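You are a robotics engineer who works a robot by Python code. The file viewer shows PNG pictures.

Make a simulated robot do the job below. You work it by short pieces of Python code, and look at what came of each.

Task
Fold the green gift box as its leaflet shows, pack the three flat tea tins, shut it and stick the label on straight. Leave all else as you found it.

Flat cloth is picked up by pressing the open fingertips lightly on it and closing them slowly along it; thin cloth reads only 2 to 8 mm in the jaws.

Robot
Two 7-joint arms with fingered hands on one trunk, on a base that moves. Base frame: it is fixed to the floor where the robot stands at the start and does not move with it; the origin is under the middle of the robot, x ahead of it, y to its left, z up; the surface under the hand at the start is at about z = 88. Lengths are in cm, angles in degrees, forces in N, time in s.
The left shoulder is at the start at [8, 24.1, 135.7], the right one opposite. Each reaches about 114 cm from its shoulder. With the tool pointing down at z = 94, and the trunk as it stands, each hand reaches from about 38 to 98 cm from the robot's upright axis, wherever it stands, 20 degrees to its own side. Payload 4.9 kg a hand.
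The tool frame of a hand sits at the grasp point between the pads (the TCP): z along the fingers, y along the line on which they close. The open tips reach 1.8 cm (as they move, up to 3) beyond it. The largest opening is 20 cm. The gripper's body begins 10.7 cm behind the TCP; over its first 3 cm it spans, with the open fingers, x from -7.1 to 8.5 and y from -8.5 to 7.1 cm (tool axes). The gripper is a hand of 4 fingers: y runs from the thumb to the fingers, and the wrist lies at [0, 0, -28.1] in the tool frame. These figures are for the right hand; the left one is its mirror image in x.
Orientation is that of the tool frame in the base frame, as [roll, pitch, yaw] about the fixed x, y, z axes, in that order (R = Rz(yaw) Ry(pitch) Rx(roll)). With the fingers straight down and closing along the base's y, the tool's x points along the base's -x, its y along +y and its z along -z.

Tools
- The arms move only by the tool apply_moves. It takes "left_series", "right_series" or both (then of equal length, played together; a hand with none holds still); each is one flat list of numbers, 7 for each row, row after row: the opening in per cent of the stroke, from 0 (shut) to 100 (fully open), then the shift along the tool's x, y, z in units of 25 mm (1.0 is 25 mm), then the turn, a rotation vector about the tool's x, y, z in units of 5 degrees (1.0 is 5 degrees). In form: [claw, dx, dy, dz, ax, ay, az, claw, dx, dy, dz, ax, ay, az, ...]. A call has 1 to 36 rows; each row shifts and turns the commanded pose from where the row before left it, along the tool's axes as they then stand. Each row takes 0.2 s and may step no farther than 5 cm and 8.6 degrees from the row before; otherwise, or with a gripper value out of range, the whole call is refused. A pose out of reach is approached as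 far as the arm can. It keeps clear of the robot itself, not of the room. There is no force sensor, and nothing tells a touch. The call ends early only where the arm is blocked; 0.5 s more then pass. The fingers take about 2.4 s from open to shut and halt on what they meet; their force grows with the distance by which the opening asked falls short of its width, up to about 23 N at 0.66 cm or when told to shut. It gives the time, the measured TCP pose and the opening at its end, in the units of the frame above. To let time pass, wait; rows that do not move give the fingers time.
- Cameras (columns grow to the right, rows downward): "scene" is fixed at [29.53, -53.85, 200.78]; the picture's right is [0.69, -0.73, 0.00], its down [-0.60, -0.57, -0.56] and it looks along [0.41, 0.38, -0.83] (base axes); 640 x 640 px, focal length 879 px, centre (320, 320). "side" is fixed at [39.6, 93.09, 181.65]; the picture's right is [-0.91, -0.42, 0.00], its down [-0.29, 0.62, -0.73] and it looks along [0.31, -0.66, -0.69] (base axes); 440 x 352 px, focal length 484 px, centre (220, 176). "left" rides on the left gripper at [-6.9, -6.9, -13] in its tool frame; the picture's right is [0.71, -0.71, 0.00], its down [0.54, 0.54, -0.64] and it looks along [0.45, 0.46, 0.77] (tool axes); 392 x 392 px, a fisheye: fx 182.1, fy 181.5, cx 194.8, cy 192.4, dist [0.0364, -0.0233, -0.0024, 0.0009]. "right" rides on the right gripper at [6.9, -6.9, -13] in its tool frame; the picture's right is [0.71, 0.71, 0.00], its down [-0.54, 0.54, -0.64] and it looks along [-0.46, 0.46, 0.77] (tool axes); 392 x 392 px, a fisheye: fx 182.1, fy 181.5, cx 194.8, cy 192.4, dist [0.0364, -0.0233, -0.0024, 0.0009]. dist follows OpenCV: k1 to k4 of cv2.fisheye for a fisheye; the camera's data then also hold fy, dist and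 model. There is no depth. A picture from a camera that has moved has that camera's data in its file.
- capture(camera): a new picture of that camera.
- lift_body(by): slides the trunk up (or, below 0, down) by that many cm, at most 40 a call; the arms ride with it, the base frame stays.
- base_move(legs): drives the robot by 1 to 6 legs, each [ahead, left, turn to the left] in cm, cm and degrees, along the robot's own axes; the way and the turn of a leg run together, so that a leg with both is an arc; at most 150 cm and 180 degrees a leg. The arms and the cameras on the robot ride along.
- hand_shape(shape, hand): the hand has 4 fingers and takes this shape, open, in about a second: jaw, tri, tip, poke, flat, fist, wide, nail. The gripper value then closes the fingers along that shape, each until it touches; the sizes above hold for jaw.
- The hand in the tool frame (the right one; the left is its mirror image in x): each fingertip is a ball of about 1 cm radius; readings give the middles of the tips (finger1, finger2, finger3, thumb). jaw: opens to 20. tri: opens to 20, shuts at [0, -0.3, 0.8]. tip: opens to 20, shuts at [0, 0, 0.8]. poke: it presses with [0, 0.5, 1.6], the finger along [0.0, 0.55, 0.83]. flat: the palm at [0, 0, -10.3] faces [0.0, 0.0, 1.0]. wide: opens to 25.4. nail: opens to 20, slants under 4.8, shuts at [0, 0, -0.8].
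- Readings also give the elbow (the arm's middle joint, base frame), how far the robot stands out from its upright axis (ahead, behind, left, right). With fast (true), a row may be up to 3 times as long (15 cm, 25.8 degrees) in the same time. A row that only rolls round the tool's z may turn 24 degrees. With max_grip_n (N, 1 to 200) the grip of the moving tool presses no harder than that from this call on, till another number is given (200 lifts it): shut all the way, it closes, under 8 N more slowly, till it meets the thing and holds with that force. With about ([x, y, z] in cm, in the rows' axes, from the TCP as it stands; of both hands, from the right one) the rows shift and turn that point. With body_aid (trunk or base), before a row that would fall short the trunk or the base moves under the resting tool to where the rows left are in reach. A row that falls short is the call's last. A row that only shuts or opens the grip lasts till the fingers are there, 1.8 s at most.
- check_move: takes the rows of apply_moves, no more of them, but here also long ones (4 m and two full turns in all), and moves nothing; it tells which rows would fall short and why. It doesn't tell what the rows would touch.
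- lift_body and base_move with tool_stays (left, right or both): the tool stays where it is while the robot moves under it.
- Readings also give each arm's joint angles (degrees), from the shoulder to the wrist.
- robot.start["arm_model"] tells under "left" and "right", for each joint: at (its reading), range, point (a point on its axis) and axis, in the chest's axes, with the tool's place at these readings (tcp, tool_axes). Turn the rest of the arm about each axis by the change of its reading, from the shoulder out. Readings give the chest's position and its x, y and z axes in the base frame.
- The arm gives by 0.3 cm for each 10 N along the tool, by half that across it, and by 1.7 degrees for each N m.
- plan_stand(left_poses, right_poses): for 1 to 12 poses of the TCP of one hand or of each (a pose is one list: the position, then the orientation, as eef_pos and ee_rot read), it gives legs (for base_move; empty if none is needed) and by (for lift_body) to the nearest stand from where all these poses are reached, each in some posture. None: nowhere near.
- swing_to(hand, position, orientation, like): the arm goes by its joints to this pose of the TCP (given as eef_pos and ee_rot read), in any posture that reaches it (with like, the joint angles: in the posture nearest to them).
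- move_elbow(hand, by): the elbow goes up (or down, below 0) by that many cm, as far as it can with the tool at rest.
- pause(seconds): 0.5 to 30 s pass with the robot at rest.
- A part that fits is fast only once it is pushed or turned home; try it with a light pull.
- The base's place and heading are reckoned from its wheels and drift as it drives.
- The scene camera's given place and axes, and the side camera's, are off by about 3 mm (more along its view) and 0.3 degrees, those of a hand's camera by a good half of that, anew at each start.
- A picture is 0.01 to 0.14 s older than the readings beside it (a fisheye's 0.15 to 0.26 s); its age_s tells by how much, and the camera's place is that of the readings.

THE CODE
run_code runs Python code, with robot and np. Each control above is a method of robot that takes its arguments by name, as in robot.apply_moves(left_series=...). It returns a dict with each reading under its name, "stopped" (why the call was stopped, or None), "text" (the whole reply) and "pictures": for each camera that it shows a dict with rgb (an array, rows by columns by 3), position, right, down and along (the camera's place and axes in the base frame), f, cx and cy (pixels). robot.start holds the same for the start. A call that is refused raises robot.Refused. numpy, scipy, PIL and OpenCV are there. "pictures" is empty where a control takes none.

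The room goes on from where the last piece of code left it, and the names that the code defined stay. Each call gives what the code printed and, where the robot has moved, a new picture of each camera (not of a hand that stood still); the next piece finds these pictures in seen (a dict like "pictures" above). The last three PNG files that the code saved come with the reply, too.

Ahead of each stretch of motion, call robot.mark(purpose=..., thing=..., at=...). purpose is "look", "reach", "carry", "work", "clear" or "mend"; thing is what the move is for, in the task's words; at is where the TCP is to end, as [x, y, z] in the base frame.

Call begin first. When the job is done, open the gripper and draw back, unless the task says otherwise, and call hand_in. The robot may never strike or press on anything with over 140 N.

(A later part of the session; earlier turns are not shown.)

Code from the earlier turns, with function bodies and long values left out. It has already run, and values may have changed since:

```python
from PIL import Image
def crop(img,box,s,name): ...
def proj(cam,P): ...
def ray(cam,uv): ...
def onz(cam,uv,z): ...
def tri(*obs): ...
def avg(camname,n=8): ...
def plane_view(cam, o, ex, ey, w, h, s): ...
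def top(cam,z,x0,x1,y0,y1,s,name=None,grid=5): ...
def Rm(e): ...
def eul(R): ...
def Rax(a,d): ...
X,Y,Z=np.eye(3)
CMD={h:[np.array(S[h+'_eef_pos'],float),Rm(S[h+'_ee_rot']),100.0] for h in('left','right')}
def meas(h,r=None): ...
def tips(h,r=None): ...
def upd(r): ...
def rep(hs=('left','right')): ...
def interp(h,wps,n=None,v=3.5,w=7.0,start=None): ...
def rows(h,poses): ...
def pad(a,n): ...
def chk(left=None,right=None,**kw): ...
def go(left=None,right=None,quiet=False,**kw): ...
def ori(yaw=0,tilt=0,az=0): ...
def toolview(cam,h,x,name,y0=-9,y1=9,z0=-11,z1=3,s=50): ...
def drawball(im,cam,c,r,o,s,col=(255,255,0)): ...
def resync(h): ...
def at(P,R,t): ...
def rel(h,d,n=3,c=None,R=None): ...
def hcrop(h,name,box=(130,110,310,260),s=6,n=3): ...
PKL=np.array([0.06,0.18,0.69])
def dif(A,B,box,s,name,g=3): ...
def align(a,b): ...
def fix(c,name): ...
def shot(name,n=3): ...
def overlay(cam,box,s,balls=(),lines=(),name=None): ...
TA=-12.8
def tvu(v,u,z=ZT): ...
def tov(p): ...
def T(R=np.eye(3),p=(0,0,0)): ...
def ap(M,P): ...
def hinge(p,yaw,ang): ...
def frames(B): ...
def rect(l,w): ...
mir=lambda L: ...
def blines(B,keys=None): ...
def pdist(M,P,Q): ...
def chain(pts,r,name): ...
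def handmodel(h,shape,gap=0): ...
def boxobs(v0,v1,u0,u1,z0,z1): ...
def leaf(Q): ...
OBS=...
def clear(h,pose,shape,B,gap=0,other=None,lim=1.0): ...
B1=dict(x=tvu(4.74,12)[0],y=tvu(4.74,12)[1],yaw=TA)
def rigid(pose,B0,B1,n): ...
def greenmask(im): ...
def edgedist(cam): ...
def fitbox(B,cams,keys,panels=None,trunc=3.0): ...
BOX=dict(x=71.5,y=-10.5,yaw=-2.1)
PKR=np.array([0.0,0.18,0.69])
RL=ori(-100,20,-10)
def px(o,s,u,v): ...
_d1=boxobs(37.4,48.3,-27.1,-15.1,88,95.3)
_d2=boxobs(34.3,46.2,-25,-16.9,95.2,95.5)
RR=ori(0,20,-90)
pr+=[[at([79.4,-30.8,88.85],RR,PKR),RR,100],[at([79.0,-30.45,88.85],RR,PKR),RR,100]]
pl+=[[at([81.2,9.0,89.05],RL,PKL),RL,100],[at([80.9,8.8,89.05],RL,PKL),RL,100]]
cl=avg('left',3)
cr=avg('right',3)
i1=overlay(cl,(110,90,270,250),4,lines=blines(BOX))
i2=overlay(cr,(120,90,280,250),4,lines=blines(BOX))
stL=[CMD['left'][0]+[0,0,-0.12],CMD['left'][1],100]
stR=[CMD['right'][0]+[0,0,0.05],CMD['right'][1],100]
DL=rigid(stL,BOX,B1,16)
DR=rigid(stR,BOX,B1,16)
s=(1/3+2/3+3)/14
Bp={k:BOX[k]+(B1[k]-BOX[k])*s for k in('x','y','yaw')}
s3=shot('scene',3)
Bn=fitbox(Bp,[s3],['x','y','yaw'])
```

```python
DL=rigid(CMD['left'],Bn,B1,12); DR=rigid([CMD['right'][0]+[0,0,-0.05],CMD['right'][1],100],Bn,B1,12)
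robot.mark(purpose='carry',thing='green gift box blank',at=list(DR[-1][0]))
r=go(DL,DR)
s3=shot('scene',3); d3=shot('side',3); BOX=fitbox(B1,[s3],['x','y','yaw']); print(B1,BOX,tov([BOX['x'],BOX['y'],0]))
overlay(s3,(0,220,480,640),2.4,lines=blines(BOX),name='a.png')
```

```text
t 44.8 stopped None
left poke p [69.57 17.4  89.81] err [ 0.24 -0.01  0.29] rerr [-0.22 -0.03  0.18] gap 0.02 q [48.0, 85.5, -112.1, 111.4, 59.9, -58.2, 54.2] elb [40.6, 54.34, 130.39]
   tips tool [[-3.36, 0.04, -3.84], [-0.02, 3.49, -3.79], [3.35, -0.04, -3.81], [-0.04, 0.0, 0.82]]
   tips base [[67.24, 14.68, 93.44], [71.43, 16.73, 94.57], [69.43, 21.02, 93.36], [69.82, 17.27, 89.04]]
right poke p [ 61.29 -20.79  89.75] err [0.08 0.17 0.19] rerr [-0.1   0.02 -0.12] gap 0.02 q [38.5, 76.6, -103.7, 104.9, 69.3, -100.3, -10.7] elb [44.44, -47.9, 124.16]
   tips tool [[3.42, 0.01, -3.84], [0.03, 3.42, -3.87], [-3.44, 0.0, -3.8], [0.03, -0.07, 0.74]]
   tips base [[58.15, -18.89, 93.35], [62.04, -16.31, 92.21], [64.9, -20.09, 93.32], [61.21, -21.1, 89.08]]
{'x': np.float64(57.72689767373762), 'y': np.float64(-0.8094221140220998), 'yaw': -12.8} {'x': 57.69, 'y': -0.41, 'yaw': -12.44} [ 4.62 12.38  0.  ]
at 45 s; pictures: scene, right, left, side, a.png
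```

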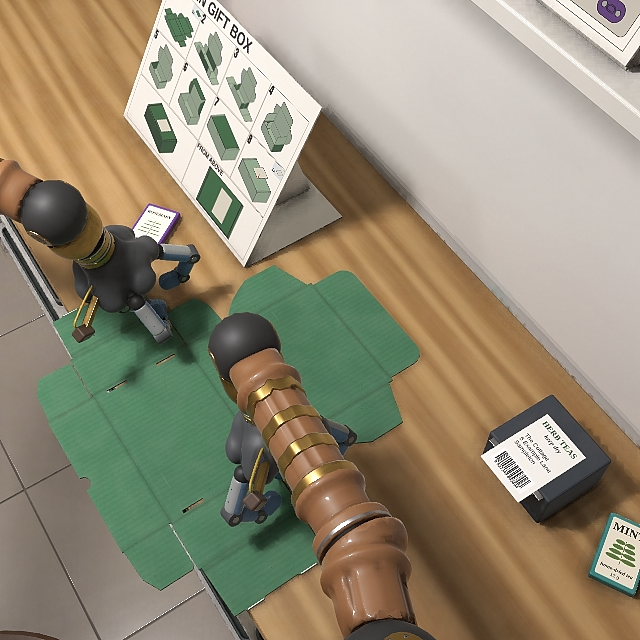

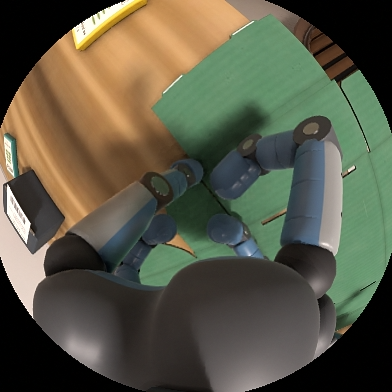

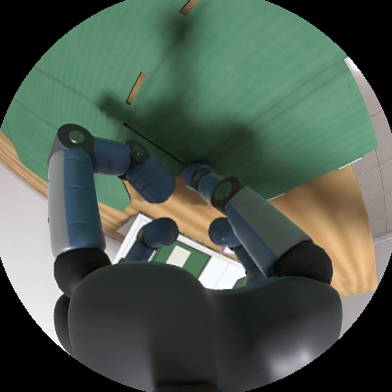

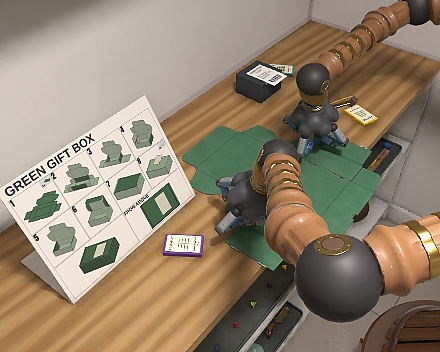

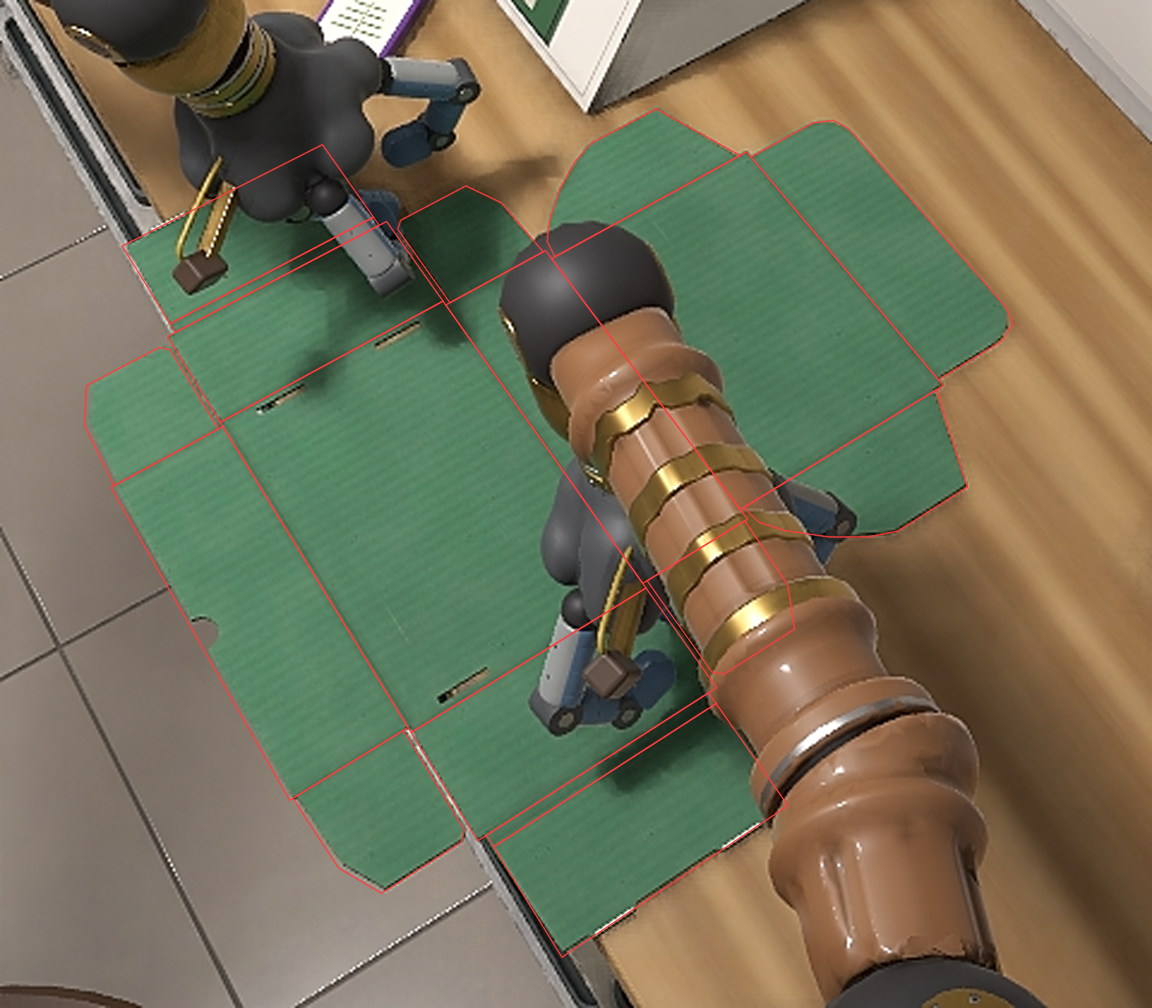

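```python
JT=np.array([0,-0.87,0.89])
def unit(v): v=np.array(v,float); return v/np.linalg.norm(v)
def frameZY(z,y): z=unit(z); y=unit(y-z*(z@y)); return np.c_[np.cross(y,z),y,z]
def lidpose(B,la,lb,tau,psi,off=1.15,rho=0):
    M=frames(B)['lid']; a,b,n=M[:3,:3].T; t,p=np.radians([tau,psi])
    R=frameZY(-n*np.cos(t)+np.sin(t)*(b*np.cos(p)+a*np.sin(p)),n)@Rax(Z,rho)
    return [at(ap(M,[la,lb,-off]),R,PKR),R,100]
Fb=frames(BOX)['base']
RLs=ori(-90+TA-15,32,TA-15)
sL=ap(Fb,[-7.0,4,0])
def sched(th): return np.interp(th,[10,45,90,125],[50,55,62,70]),np.interp(th,[10,45,90,125],[22,-10,-38,-45])
hL=ap(Fb,[-2.3,4,0]); RLh=ori(-90+TA-15,48,TA-15); holdL=[at([hL[0],hL[1],88.9],RLh,JT),RLh,0]
for th in(10,20,35,50,70,90,105,120):
    B=dict(BOX,back=th); q=lidpose(B,8.5,-14.5,*sched(th))
    print(th,q[0],eul(q[1]),clear('right',q,'poke',B,other=('left',holdL,'jaw',0),lim=1.2),'| L',clear('left',holdL,'jaw',dict(B,lid=th/12),lim=0.8))
q0=lidpose(dict(BOX,back=10),8.5,-14.5,*sched(10)); RRi=q0[1]; dirI=unit([RRi[0,2],RRi[1,2],0])
tipI=ap(frames(BOX)['lid'],[8.5,-14.5,0]); tipI[2]=89.5
pre=tipI-dirI*5.0
pr=interp('right',[(CMD['right'][0]+[1,-2,3],CMD['right'][1],100),(at(pre+[-2,-2,3],RRi,PKR),RRi,100),(at(pre,RRi,PKR),RRi,100)],n=16)
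for q in pr: print(clear('right',q,'poke',BOX,lim=0.8),end=' / ')
Bt=dict(BOX,tip=14)
print('\ntipped',clear('right',pr[-1],'poke',Bt,lim=1.5),'| in',clear('right',[at(tipI,RRi,PKR),RRi],'poke',Bt,lim=1.5))
full=pr+[[at(tipI,RRi,PKR),RRi,100]]+[lidpose(dict(BOX,back=th),8.5,-14.5,*sched(th)) for th in range(10,126,7)]
chk(right=full)
```

```text
10 [ 77.13 -20.16  89.98] [126.22   9.27 145.25] f1/ebr:0.7 f1/dr:0.0 f1_tip/dr:0.3 th/dr:-0.9 th_tip/dr:-0.5 th/table:1.1 th_tip/table:0.7 | L f1_tip/base:0.4 f3_tip/base:0.4 th/base:0.6 th_tip/base:-0.4 f1_tip/table:0.6 f3_tip/table:0.6 th_tip/table:-0.2
20 [ 76.67 -20.1   92.66] [123.94  19.48 153.91] f1/ebr:0.8 f1/dr:0.4 f1_tip/dr:0.6 f3/dr:0.9 f3_tip/dr:0.8 th/dr:-0.8 th_tip/dr:-0.4 | L f1_tip/base:0.4 f3_tip/base:0.4 th/base:0.6 th_tip/base:-0.4 f1_tip/table:0.6 f3_tip/table:0.6 th_tip/table:-0.2
35 [ 75.15 -19.79  96.46] [127.03  35.   168.61] f1/dr:1.2 f1_tip/dr:1.0 f3/dr:1.0 f3_tip/dr:0.4 th/dr:-0.7 th_tip/dr:-0.4 | L f1_tip/base:0.4 f3_tip/base:0.4 th/base:0.6 th_tip/base:-0.4 f1_tip/table:0.6 f3_tip/table:0.6 th_tip/table:-0.2
50 [ 72.7  -19.24  99.76] [ 139.35   48.25 -172.52] f1_tip/dr:1.1 f3/dr:1.0 f3_tip/dr:0.2 th/dr:-0.6 th_tip/dr:-0.3 | L f1_tip/base:0.4 f3_tip/base:0.4 th/base:0.6 th_tip/base:-0.4 f1_tip/table:0.6 f3_tip/table:0.6 th_tip/table:-0.2
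70 [ 68.25 -18.22 102.93] [ 170.96   57.97 -138.02] f3/dr:0.8 f3_tip/dr:0.2 th/dr:-0.5 th_tip/dr:-0.2 | L f1_tip/base:0.4 f3_tip/base:0.4 th/base:0.6 th_tip/base:-0.4 f1_tip/table:0.6 f3_tip/table:0.6 th_tip/table:-0.2
90 [ 62.97 -16.98 104.36] [-152.     52.   -102.44] f3/dr:0.3 f3_tip/dr:0.1 th/dr:-0.4 th_tip/dr:-0.1 | L f1_tip/base:0.4 f3_tip/base:0.4 th/base:0.6 th_tip/base:-0.4 f1_tip/table:0.6 f3_tip/table:0.6 th_tip/table:-0.2
105 [ 58.86 -16.06 104.1 ] [-133.21   46.8   -85.86] f3/dr:0.1 f3_tip/dr:-0.1 th/dr:-0.2 th_tip/dr:-0.0 | L f1_tip/base:0.4 f3_tip/base:0.4 th/base:0.6 th_tip/base:-0.4 f1_tip/table:0.6 f3_tip/table:0.6 th_tip/table:-0.2
120 [ 54.95 -15.18 102.77] [-119.13   38.53  -75.07] f3/lid:1.0 f3/tuck:1.2 f3/dr:-0.0 f3_tip/dr:-0.1 th/dr:-0.1 th_tip/dr:0.0 | L f1_tip/base:0.4 f3_tip/base:0.4 th/base:0.6 th_tip/base:-0.4 f1_tip/table:0.6 f3_tip/table:0.6 th_tip/table:-0.2
 /  /  /  /  /  /  /  /  /  /  /  /  /  /  / th_tip/table:0.5 / 
tipped f1/ebr:0.0 f2/dr:0.7 f2_tip/dr:1.1 f1/table:1.4 th/table:0.9 th_tip/table:0.5 cam/table:1.1 | in f1/ebr:-1.2 f1_tip/dr:1.4 f2/dr:-0.2 f2_tip/dr:-1.0 f1/table:1.4 th/table:0.9 th_tip/table:0.5 cam/table:1.1
every row is in reach
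right fingertips at the last pose, as now bent (base frame): [[52.3, -19.6, 101.9], [49.4, -15.7, 101.5], [50.8, -14.3, 106.0], [55.1, -14.6, 102.2]]
at 45 s; pictures: scene, side
```

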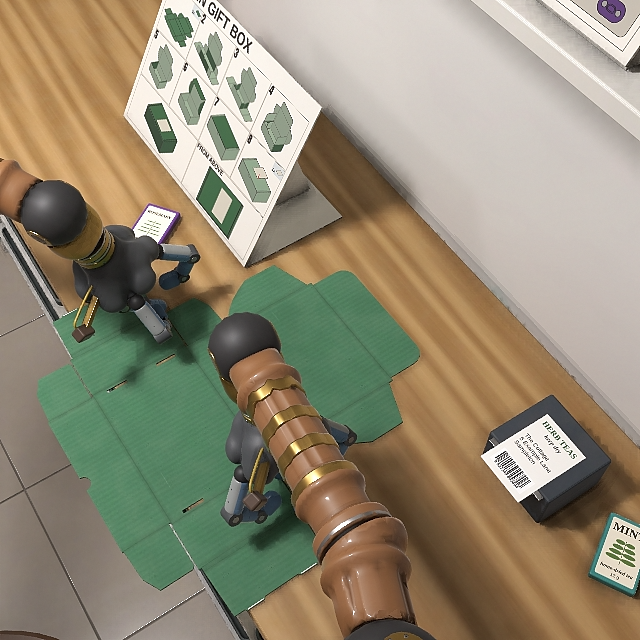

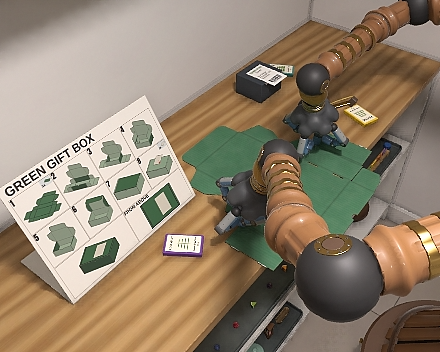

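```python
q0=lidpose(dict(BOX,back=10),9,-15,50,8); RRi=q0[1]; dirI=unit([RRi[0,2],RRi[1,2],0])
tipI=ap(frames(BOX)['lid'],[9,-15,0]); tipI[2]=90.0
pre=tipI-dirI*4.6
pr=interp('right',[(CMD['right'][0]+[1,-1.5,3],CMD['right'][1],100),(at(pre+[-2,-1.5,2.5],RRi,PKR),RRi,100),(at(pre,RRi,PKR),RRi,100)],n=17)
bad=[clear('right',q,'poke',BOX,lim=0.6) for q in pr[1:]]; print(bad)
print('tipped',clear('right',pr[-1],'poke',Bt,lim=2.0))
assert not any(bad)
robot.mark(purpose='reach',thing='back wall and lid of the green gift box',at=list(pr[-1][0]))
RLm=ori(-110,24,-20)
pl=interp('left',[(CMD['left'][0]+[-1,-0.5,3.5],CMD['left'][1],100),([60,11,97],RLm,100)],n=6)
r=go(pl,pr[:6],quiet=True)
r=upd(robot.hand_shape(shape='jaw',hand='left')); CMD['left'][2]=100
pl=interp('left',[(at([sL[0]+.5,sL[1]+.5,95],RLs,JT),RLs,10),(at([sL[0],sL[1],90.6],RLs,JT),RLs,0)],n=13)
for i,q in enumerate(pl): q[2]=max(0,100-9*(i+1)-15)
print([np.round(q[0][2],1) for q in pl])
r=go(pl,pr[6:])
```

```text
['', '', '', '', '', '', '', '', '', '', '', '', '', '', '', '']
tipped f2/dr:1.0 f2_tip/dr:1.4 f1/table:1.9 th/table:1.5 th_tip/table:1.0 f3/dispenser:1.6
[np.float64(97.0), np.float64(97.0), np.float64(96.9), np.float64(96.9), np.float64(96.8), np.float64(96.6), np.float64(96.5), np.float64(96.3), np.float64(96.1), np.float64(95.3), np.float64(94.1), np.float64(92.6), np.float64(91.8)]
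t 52.0 stopped None
left jaw p [51.98  4.86 91.64] err [ 0.03 -0.02 -0.18] rerr [0.05 0.31 0.2 ] gap 2.81 q [44.5, 78.9, -119.7, 138.2, 28.2, -71.7, 79.9] elb [41.48, 52.06, 125.57]
   tips tool [[-1.93, -0.01, 0.86], [0.05, 1.85, 0.91], [1.89, -0.02, 0.99], [-0.08, -3.11, 0.86]]
   tips base [[51.48, 2.94, 90.91], [53.82, 3.95, 91.84], [53.3, 6.3, 90.78], [50.0, 5.8, 89.27]]
right poke p [ 75.3  -25.05  90.38] err [-0.2  -0.17  0.09] rerr [-0.25  0.2   0.01] gap 0.02 q [69.1, 51.0, -86.3, 91.2, 89.8, -56.9, -65.6] elb [24.23, -55.48, 107.78]
   tips tool [[3.42, 0.01, -3.84], [0.03, 3.42, -3.87], [-3.44, 0.0, -3.8], [0.03, -0.07, 0.74]]
   tips base [[70.71, -26.52, 92.18], [74.16, -25.55, 95.39], [77.06, -28.86, 93.32], [75.54, -24.57, 89.86]]
at 52 s; pictures: scene, right, left, side
```

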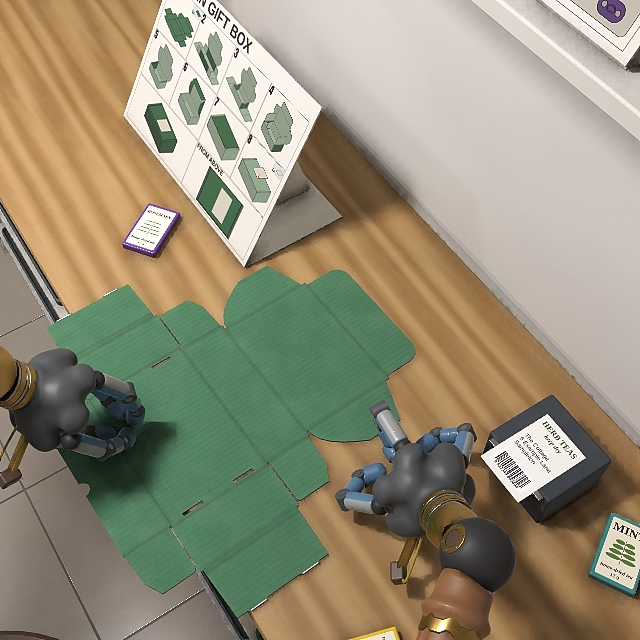

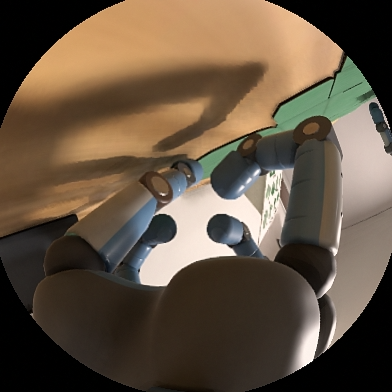

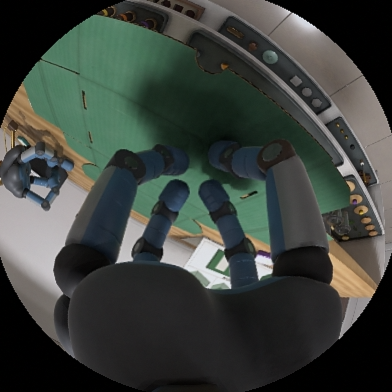

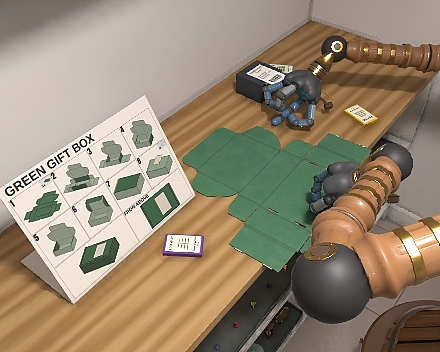

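```python
s3=shot('scene',3); d3=shot('side',3); Bn=fitbox(BOX,[s3,d3],['x','y','yaw','tip','back','lid']); print(BOX,Bn,tov([Bn['x'],Bn['y'],0]))
overlay(s3,(0,220,480,640),2.4,lines=blines(Bn),name='a.png')
overlay(d3,(170,100,400,290),5,lines=blines(Bn),name='b.png')
cr=avg('right',3); overlay(cr,(150,30,392,230),5,lines=blines(Bn),name='c.png')
```

```text
{'x': 57.69, 'y': -0.41, 'yaw': -12.44} {'x': 57.27, 'y': -0.51, 'yaw': -10.87, 'tip': 0.18, 'back': -1.45, 'lid': 0.68} [ 4.23 12.19  0.  ]
at 53 s; pictures: a.png, b.png, c.png
```

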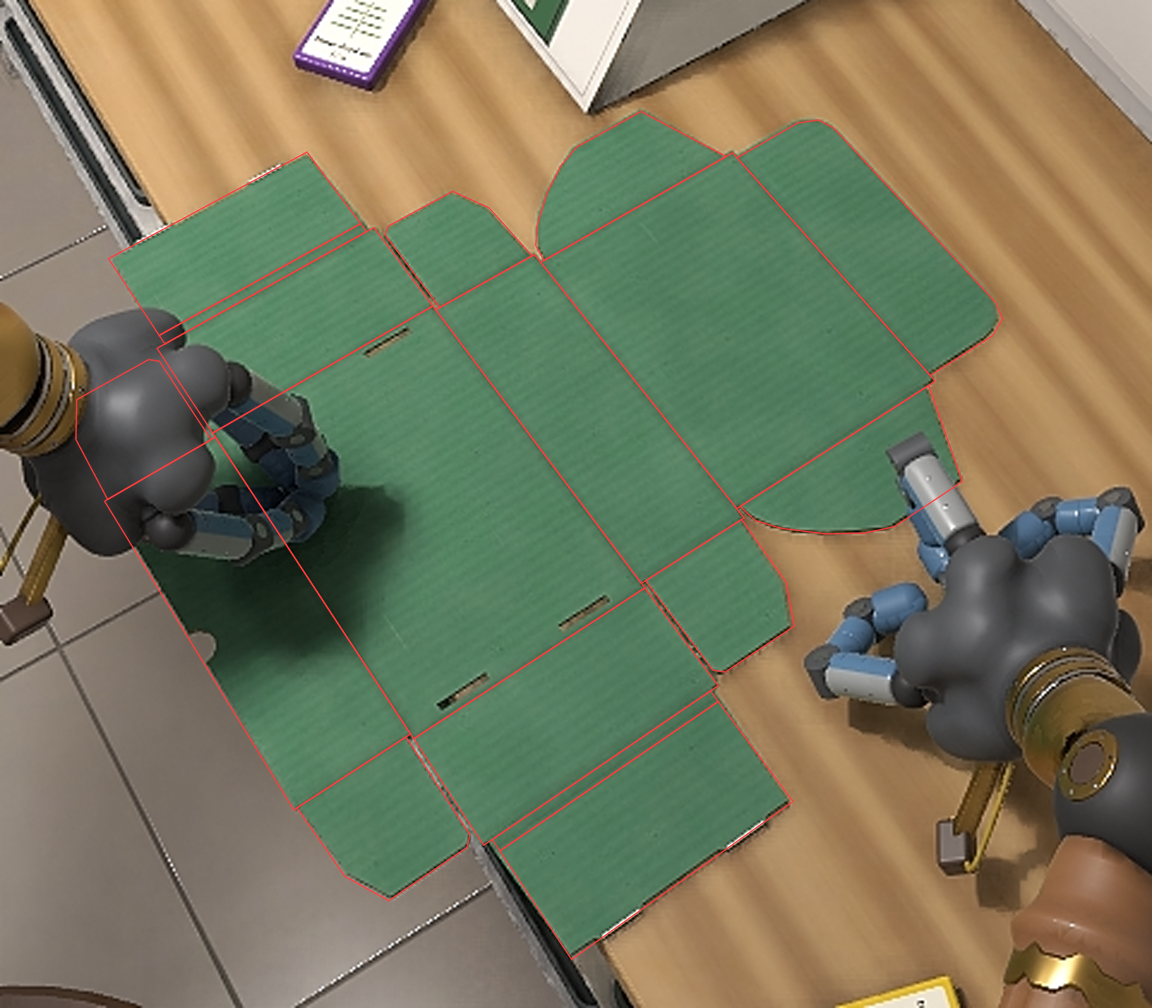

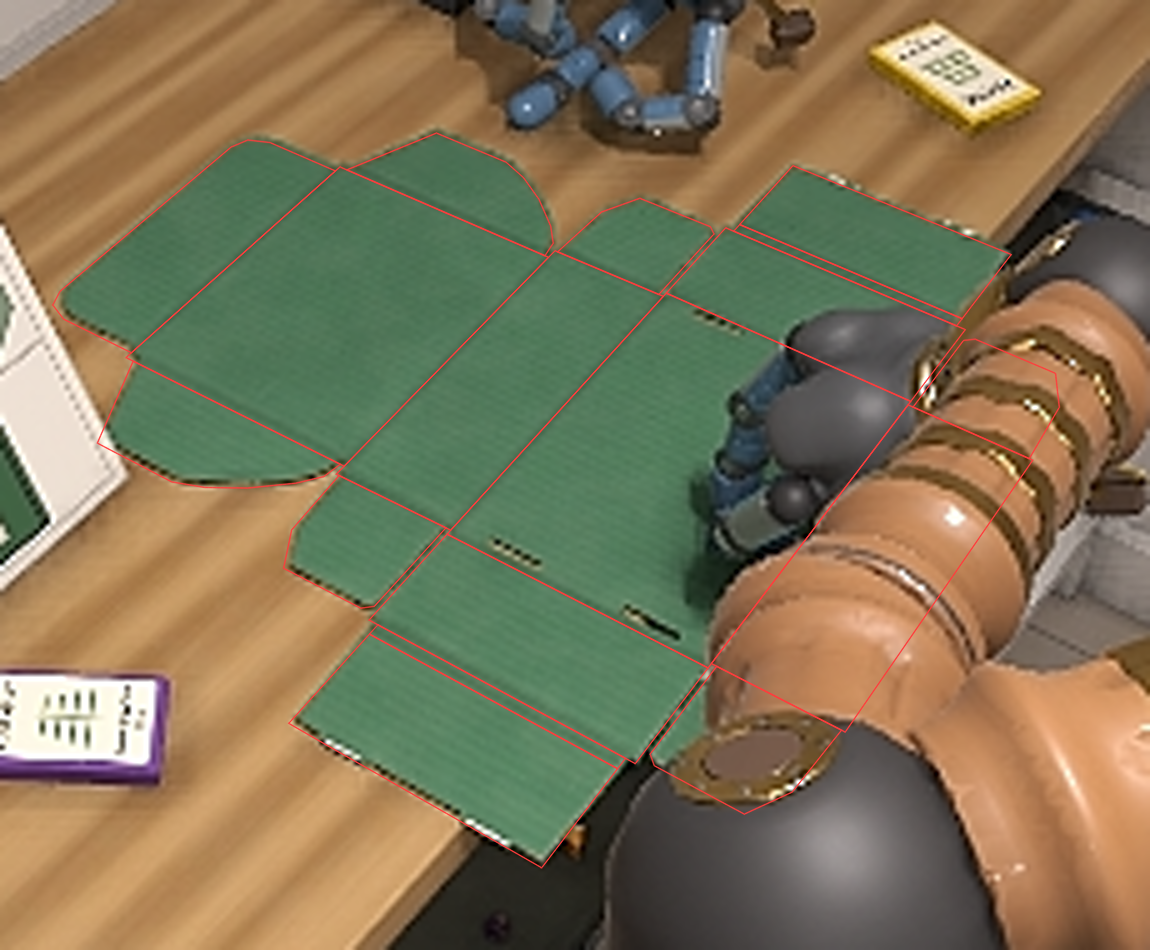

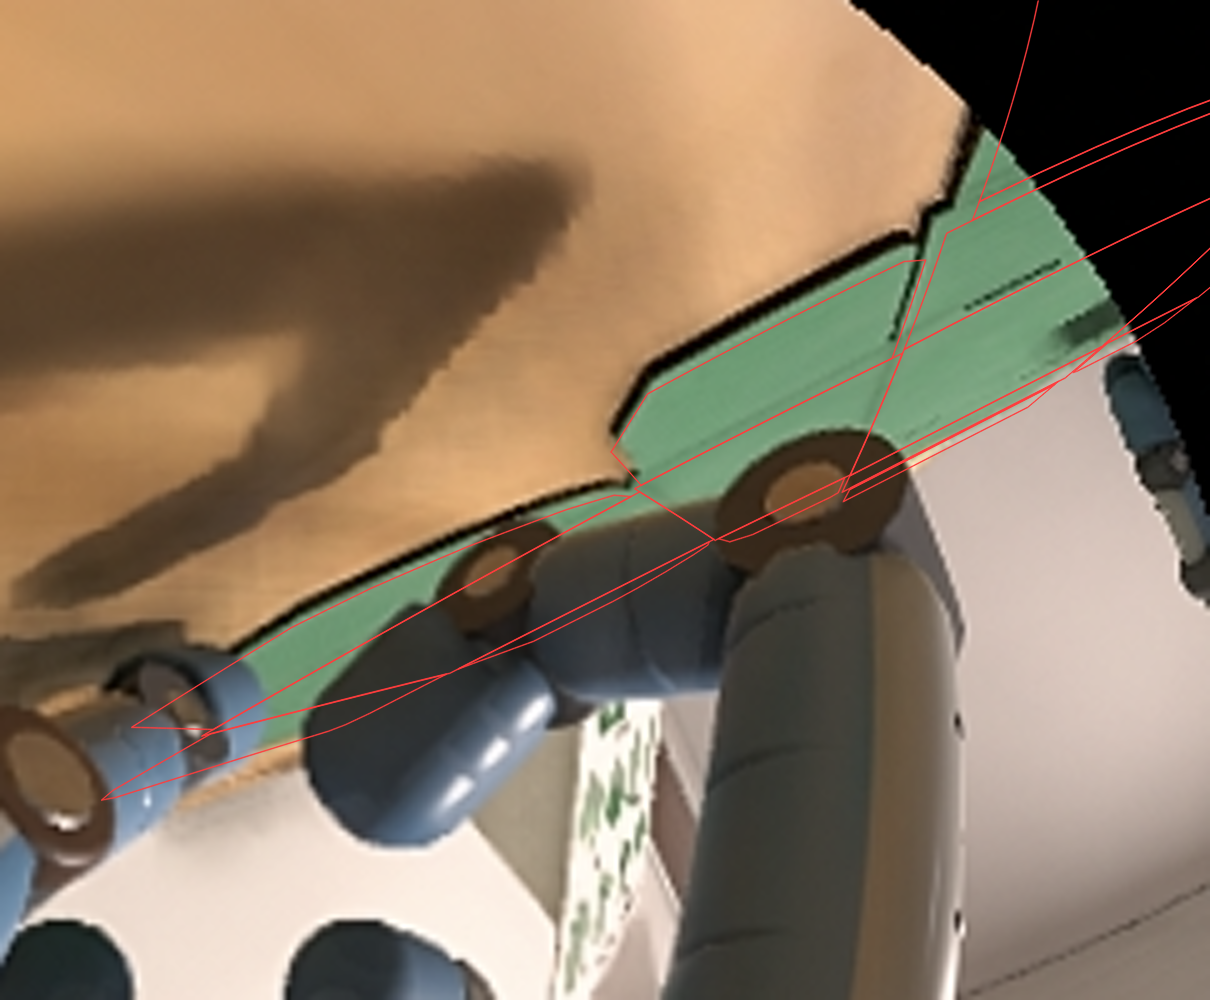

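```python
BOX=dict(x=57.25,y=-0.5,yaw=-10.9); Fb=frames(BOX)['base']
sL=ap(Fb,[-6.9,4,0]); print(sL,tov(sL))
robot.mark(purpose='reach',thing='base of the green gift box',at=list(at([sL[0],sL[1],89.6],RLs,JT)))
pl=[[at([sL[0],sL[1],z],RLs,JT),RLs,0] for z in(90.6,90.5,90.2,89.8,89.6)]
r=go(pl)
```

```text
[51.23  4.73 88.1 ] [-2.82 15.97 88.1 ]
t 54.9 stopped None
left jaw p [51.49  4.75 90.76] err [ 0.02  0.14 -0.06] rerr [0.05 0.31 0.2 ] gap 0.02 q [44.6, 77.7, -120.9, 138.0, 26.5, -72.0, 80.1] elb [41.16, 52.06, 124.37]
   tips tool [[-0.89, 0.01, 0.93], [0.07, 1.03, 1.02], [0.93, -0.02, 0.87], [-0.01, -0.96, 0.97]]
   tips base [[51.52, 3.73, 89.98], [52.77, 4.16, 90.43], [52.31, 5.37, 90.01], [51.21, 4.88, 89.43]]
at 55 s; pictures: scene, left, side
```

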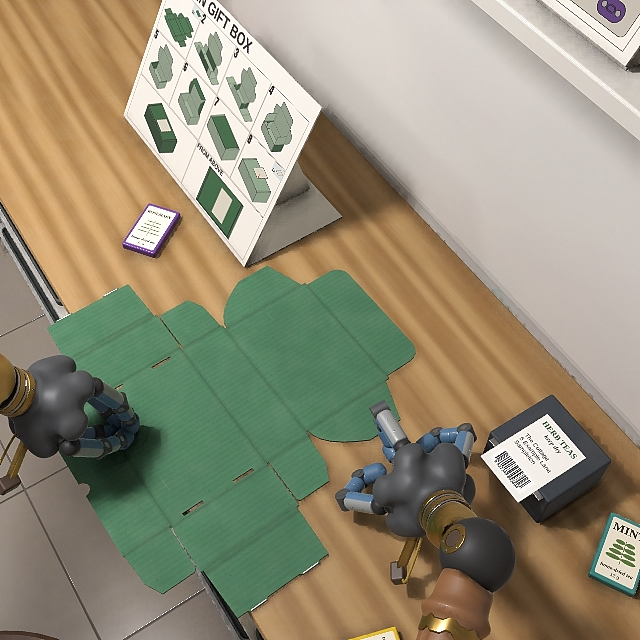

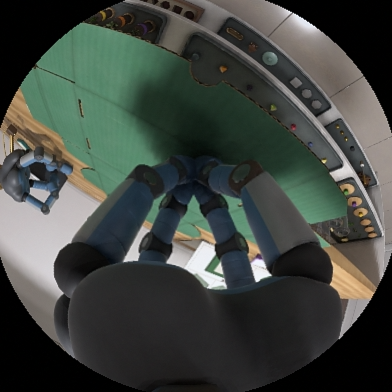

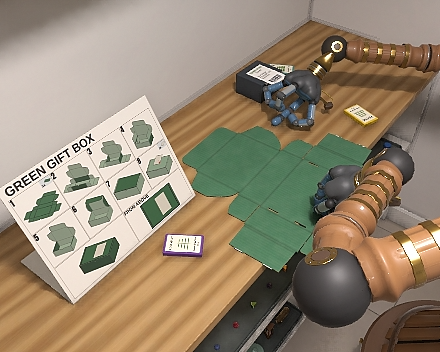

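```python
robot.mark(purpose='work',thing='base of the green gift box',at=list(CMD['left'][0]+[0,0,-0.85]))
r=go(rel('left',[0,0,-0.85],n=5))
s3=shot('scene',3); d3=shot('side',3); Bn=fitbox(dict(BOX,tip=8),[s3,d3],['x','y','yaw','tip','back','lid']); print(BOX,Bn,tov([Bn['x'],Bn['y'],0]))
overlay(s3,(0,180,480,640),2.4,lines=blines(Bn),name='a.png')
overlay(d3,(170,80,400,290),5,lines=blines(Bn),name='b.png')
cr=avg('right',3); overlay(cr,(100,30,392,280),4,lines=blines(Bn),name='c.png')
```

```text
t 56.1 stopped None
left jaw p [51.4   4.72 90.09] err [-0.07  0.11  0.12] rerr [0.09 0.18 0.2 ] gap 0.02 q [44.6, 77.0, -121.6, 137.4, 25.5, -71.8, 80.0] elb [41.38, 52.02, 123.48]
   tips tool [[-0.89, 0.01, 0.93], [0.07, 1.03, 1.02], [0.93, -0.02, 0.87], [-0.01, -0.96, 0.97]]
   tips base [[51.43, 3.7, 89.3], [52.68, 4.13, 89.77], [52.22, 5.34, 89.34], [51.13, 4.85, 88.76]]
{'x': 57.25, 'y': -0.5, 'yaw': -10.9} {'x': 57.17, 'y': -0.51, 'yaw': -10.96, 'tip': 11.24, 'back': -2.54, 'lid': -0.66} [ 4.13 12.17  0.  ]
at 56 s; pictures: scene, left, side, a.png, b.png, c.png
```

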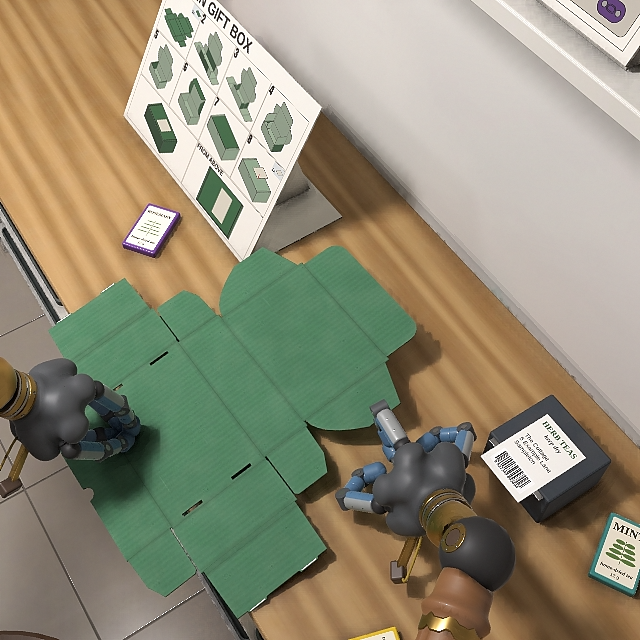

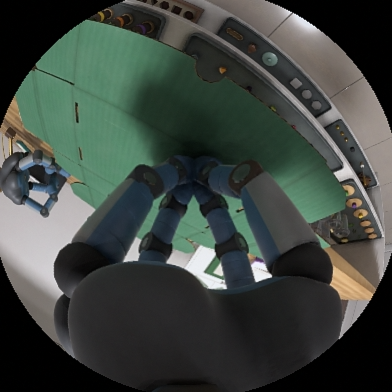

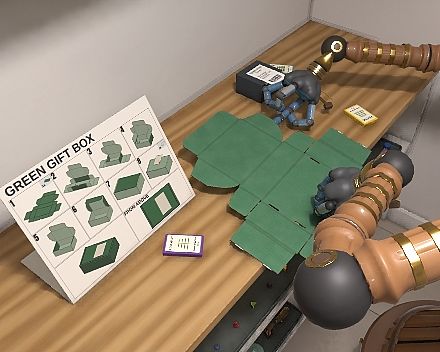

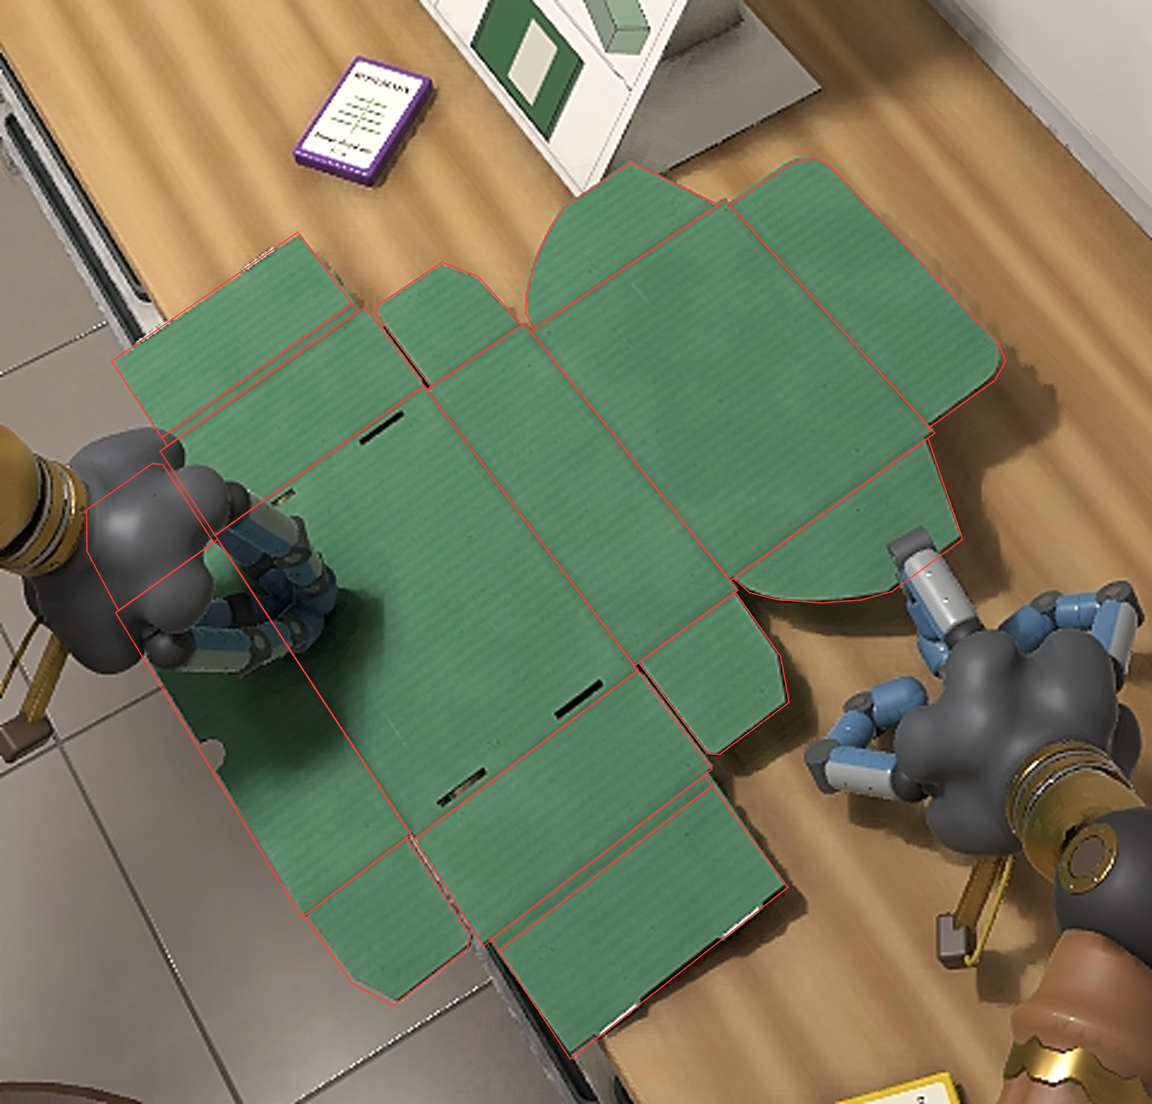

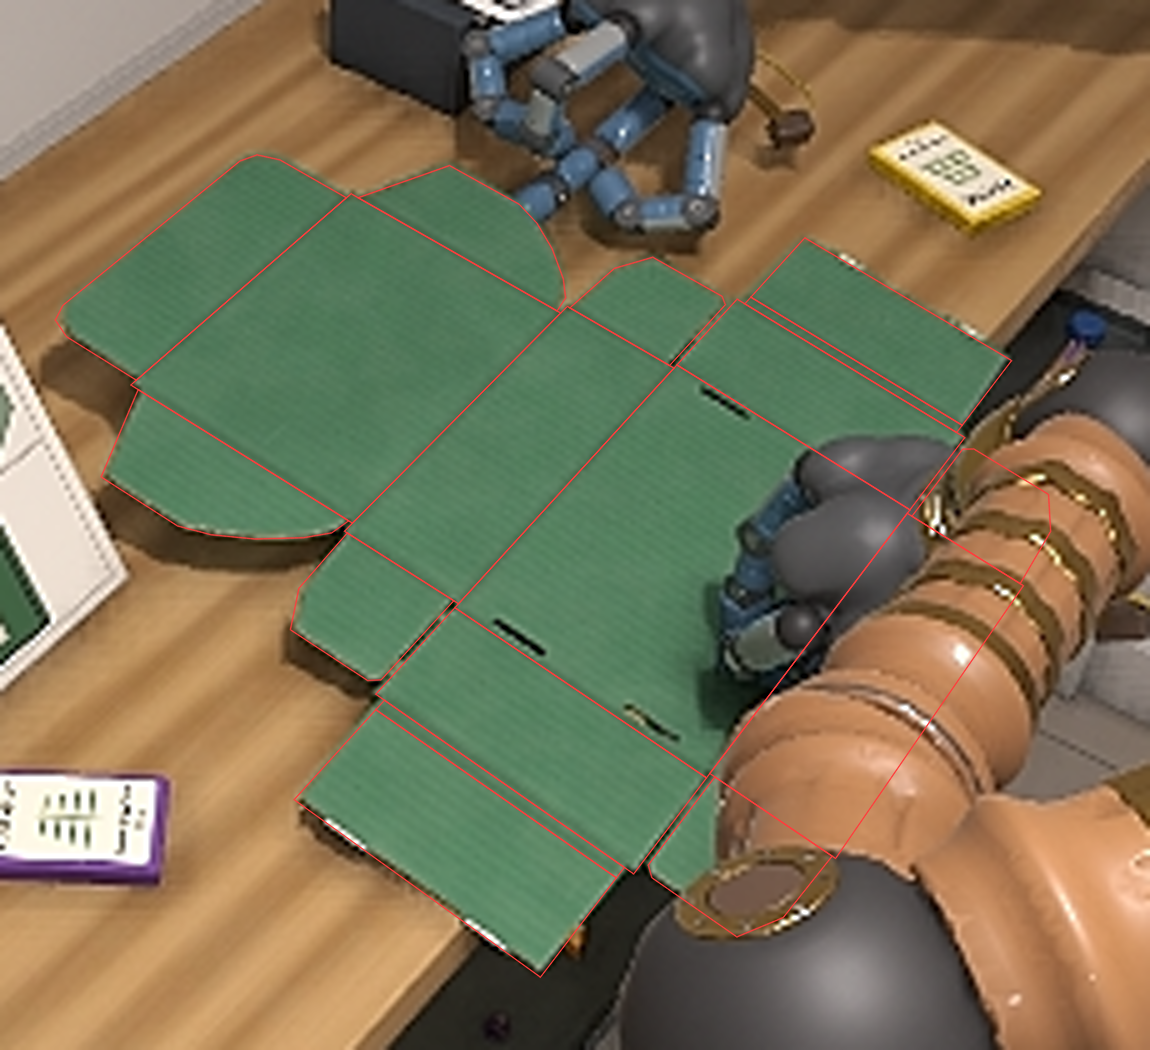

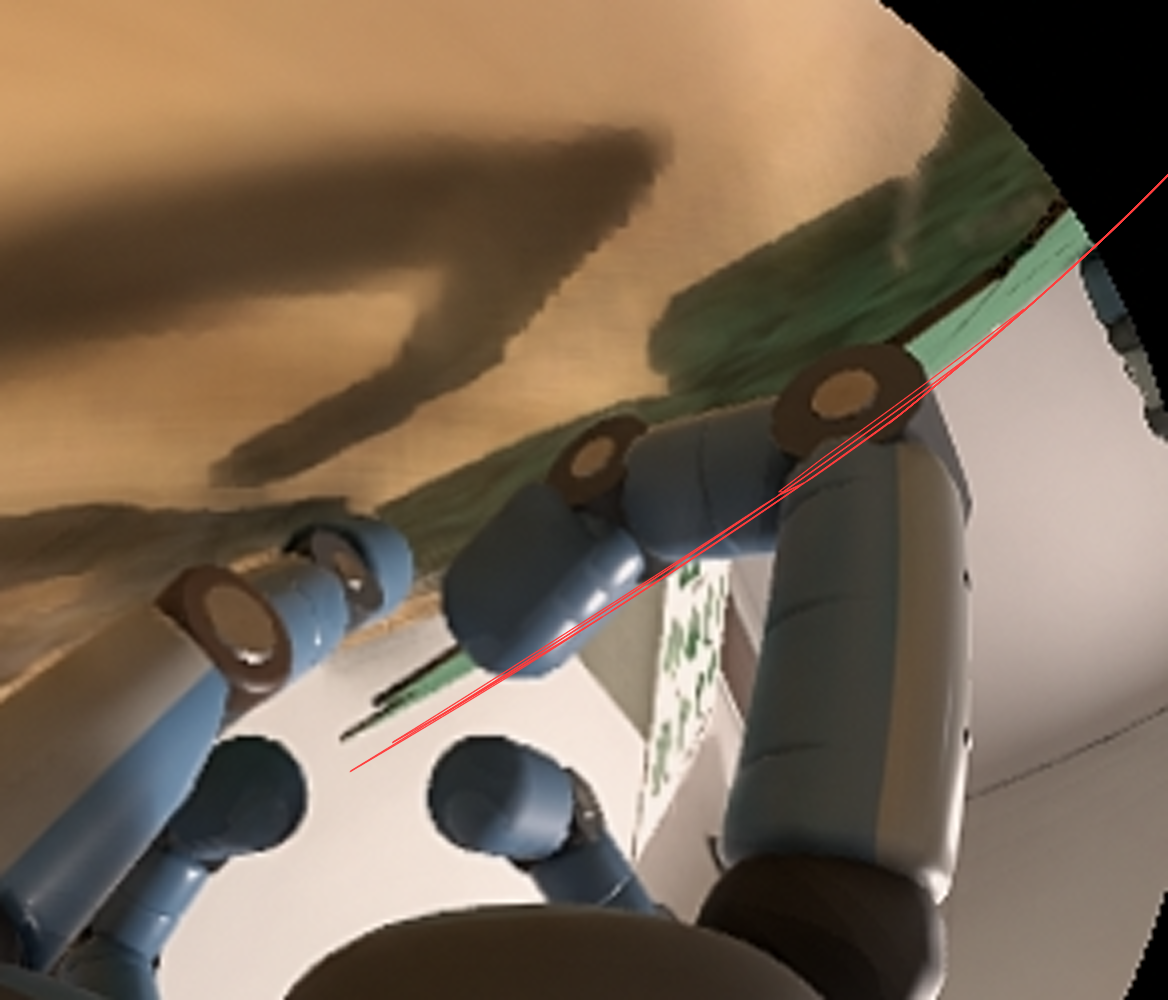

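```python
BOX=dict(x=57.2,y=-0.5,yaw=-10.95); Fb=frames(BOX)['base']; Bt=dict(BOX,tip=11,back=-3,lid=-1)
def sched(th): return np.interp(th,[10,45,90,125],[50,55,62,68]),np.interp(th,[10,45,90,125],[8,-14,-38,-45])
qi=lidpose(dict(BOX,back=11),9,-15,*sched(11),off=1.3)
print(qi[0],CMD['right'][0],clear('right',qi,'poke',Bt,lim=1.0))
hL=ap(Fb,[3.0,0,0]); RLh=ori(-90+TA-20,52,TA-20); holdL=[at([hL[0],hL[1],88.7],RLh,JT),RLh,0]
for th in(11,30,60,90,105,115):
    B=dict(BOX,back=th); q=lidpose(B,9,-15,*sched(th),off=1.3)
    print(th,clear('right',q,'poke',B,other=('left',holdL,'jaw',0),lim=0.8),'| L',clear('left',holdL,'jaw',dict(B,lid=3),lim=1.0))
pl=interp('left',[(CMD['left'][0]+[0.3,0,1.8],RLs,0),(holdL[0]+[-1,0.3,2.6],RLh,0),holdL],n=9)
chk(left=pl)
```

```text
[ 77.67 -20.39  90.22] [ 75.5  -24.88  90.29] f1/ebr:-0.3 f1/dr:0.8 f1_tip/dr:0.4 f3_tip/dr:0.6 th/dr:0.7 th_tip/table:0.9
11 f1/dr:0.8 th/dr:-0.7 th_tip/dr:-0.3 | L f1_tip/base:0.2 f2_tip/base:1.0 f3_tip/base:0.2 th/base:0.3 th_tip/base:-0.6 f1_tip/table:0.4 f3_tip/table:0.4 th/table:0.5 th_tip/table:-0.4
30 f3_tip/dr:0.7 th/dr:-0.6 th_tip/dr:-0.3 | L f1_tip/base:0.2 f2_tip/base:1.0 f3_tip/base:0.2 th/base:0.3 th_tip/base:-0.6 f1_tip/table:0.4 f3_tip/table:0.4 th/table:0.5 th_tip/table:-0.4
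60 f3_tip/dr:0.6 th/dr:-0.4 th_tip/dr:-0.1 | L f1_tip/base:0.2 f2_tip/base:1.0 f3_tip/base:0.2 th/base:0.3 th_tip/base:-0.6 f1_tip/table:0.4 f3_tip/table:0.4 th/table:0.5 th_tip/table:-0.4
90 f3_tip/dr:0.5 th/dr:-0.2 th_tip/dr:0.0 | L f1_tip/base:0.2 f2_tip/base:1.0 f3_tip/base:0.2 th/base:0.3 th_tip/base:-0.6 f1_tip/table:0.4 f3_tip/table:0.4 th/table:0.5 th_tip/table:-0.4
105 f3/dr:0.7 f3_tip/dr:0.5 th/dr:-0.1 th_tip/dr:0.1 | L f1_tip/base:0.2 f2_tip/base:1.0 f3_tip/base:0.2 th/base:0.3 th_tip/base:-0.6 f1_tip/table:0.4 f3_tip/table:0.4 th/table:0.5 th_tip/table:-0.4
115 f3/dr:0.6 f3_tip/dr:0.5 th/dr:-0.0 th_tip/dr:0.1 | L f1_tip/base:0.2 f2_tip/base:1.0 f3_tip/base:0.2 th/base:0.3 th_tip/base:-0.6 f2/lid:0.8 f1_tip/table:0.4 f3_tip/table:0.4 th/table:0.5 th_tip/table:-0.4
every row is in reach
left fingertips at the last pose, as now bent (base frame): [[60.1, -2.0, 89.3], [61.2, -1.6, 90.0], [61.1, -0.5, 89.3], [60.1, -0.9, 88.5]]
at 56 s; pictures: scene, side
```

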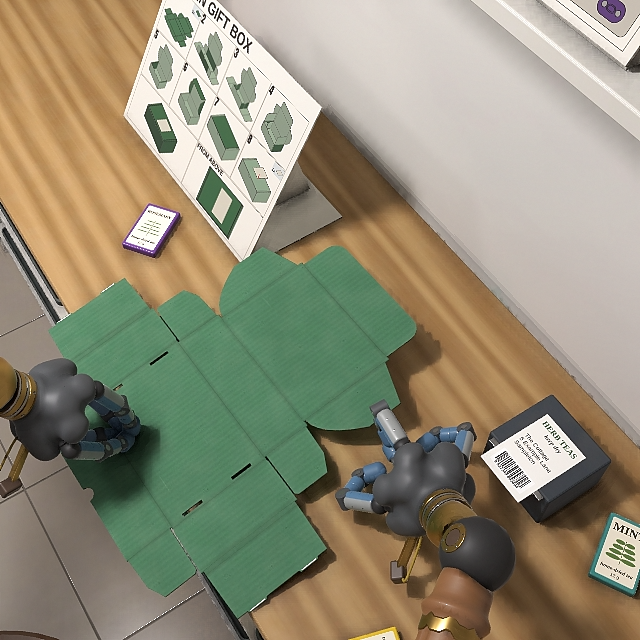

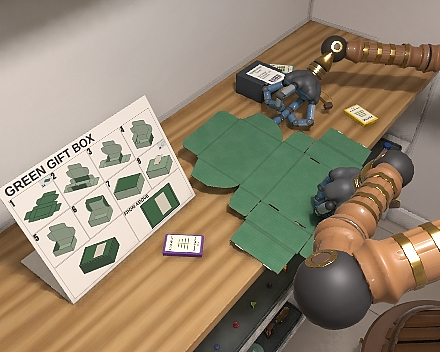

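```python
def sched(th): return np.interp(th,[10,45,90,125],[50,55,62,68]),np.interp(th,[10,45,90,125],[1,-16,-38,-45])
LA,LB=9.6,-14.9
qi=lidpose(dict(BOX,back=10.5),LA,LB,*sched(10.5),off=1.3)
pr=interp('right',[qi],n=5)
print([clear('right',q,'poke',Bt,lim=0.6) for q in pr])
robot.mark(purpose='reach',thing='lid of the green gift box',at=list(qi[0]))
r=go(right=pr)
robot.mark(purpose='work',thing='base of the green gift box',at=list(holdL[0]))
pl=interp('left',[(CMD['left'][0]+[0.2,0,1.5],RLs,0),(holdL[0]+[-1.5,0.3,2.8],RLh,0),holdL],n=11)
r=go(left=pl); rep(['right'])
s3=shot('scene',3); d3=shot('side',3); Bn=fitbox(dict(BOX,back=12),[s3,d3],['x','y','yaw','back','lid','dr']); print(BOX,Bn)
overlay(s3,(0,180,480,640),2.4,lines=blines(Bn),name='a.png')
overlay(d3,(170,80,400,290),5,lines=blines(Bn),name='b.png')
```

```text
['', '', '', '', 'f1_tip/dr:0.3 f3_tip/dr:0.3']
t 57.5 stopped None
right poke p [ 78.23 -20.62  90.08] err [-0.13 -0.19 -0.13] rerr [ 0.03  0.2  -0.08] gap 0.02 q [58.4, 53.7, -82.8, 82.3, 95.4, -59.8, -73.5] elb [30.53, -52.77, 109.93]
   tips tool [[3.42, 0.01, -3.84], [0.03, 3.42, -3.87], [-3.44, 0.0, -3.8], [0.03, -0.07, 0.74]]
   tips base [[73.9, -22.72, 91.89], [77.15, -21.19, 95.1], [80.52, -24.08, 93.09], [78.4, -20.12, 89.56]]
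t 60.2 stopped None
left jaw p [60.   -1.08 90.41] err [-0.01 -0.1   0.48] rerr [ 0.22  0.34 -0.  ] gap 0.02 q [45.3, 70.3, -123.3, 128.1, 1.4, -59.3, 79.9] elb [39.71, 51.06, 118.68]
   tips tool [[-0.94, 0.1, 0.97], [0.06, 1.17, 1.08], [0.98, 0.13, 0.93], [0.04, -0.85, 0.85]]
   tips base [[60.18, -2.32, 89.89], [61.35, -1.88, 90.66], [61.21, -0.69, 89.93], [60.14, -1.12, 89.22]]
t 60.2 stopped None
right poke p [ 78.15 -20.66  90.11] err [-0.21 -0.23 -0.1 ] rerr [ 0.03  0.2  -0.18] gap 0.02 q [58.3, 53.7, -82.8, 82.2, 95.4, -59.8, -73.5] elb [30.46, -52.97, 109.66]
   tips tool [[3.42, 0.01, -3.84], [0.03, 3.42, -3.87], [-3.44, 0.0, -3.8], [-0.02, -0.11, 0.76]]
   tips base [[73.82, -22.76, 91.92], [77.07, -21.23, 95.13], [80.43, -24.12, 93.12], [78.38, -20.18, 89.55]]
{'x': 57.2, 'y': -0.5, 'yaw': -10.95} {'x': 57.25, 'y': -0.52, 'yaw': -10.92, 'back': 4.35, 'lid': 3.59, 'dr': 6.69}
at 60 s; pictures: scene, right, left, side, a.png, b.png
```

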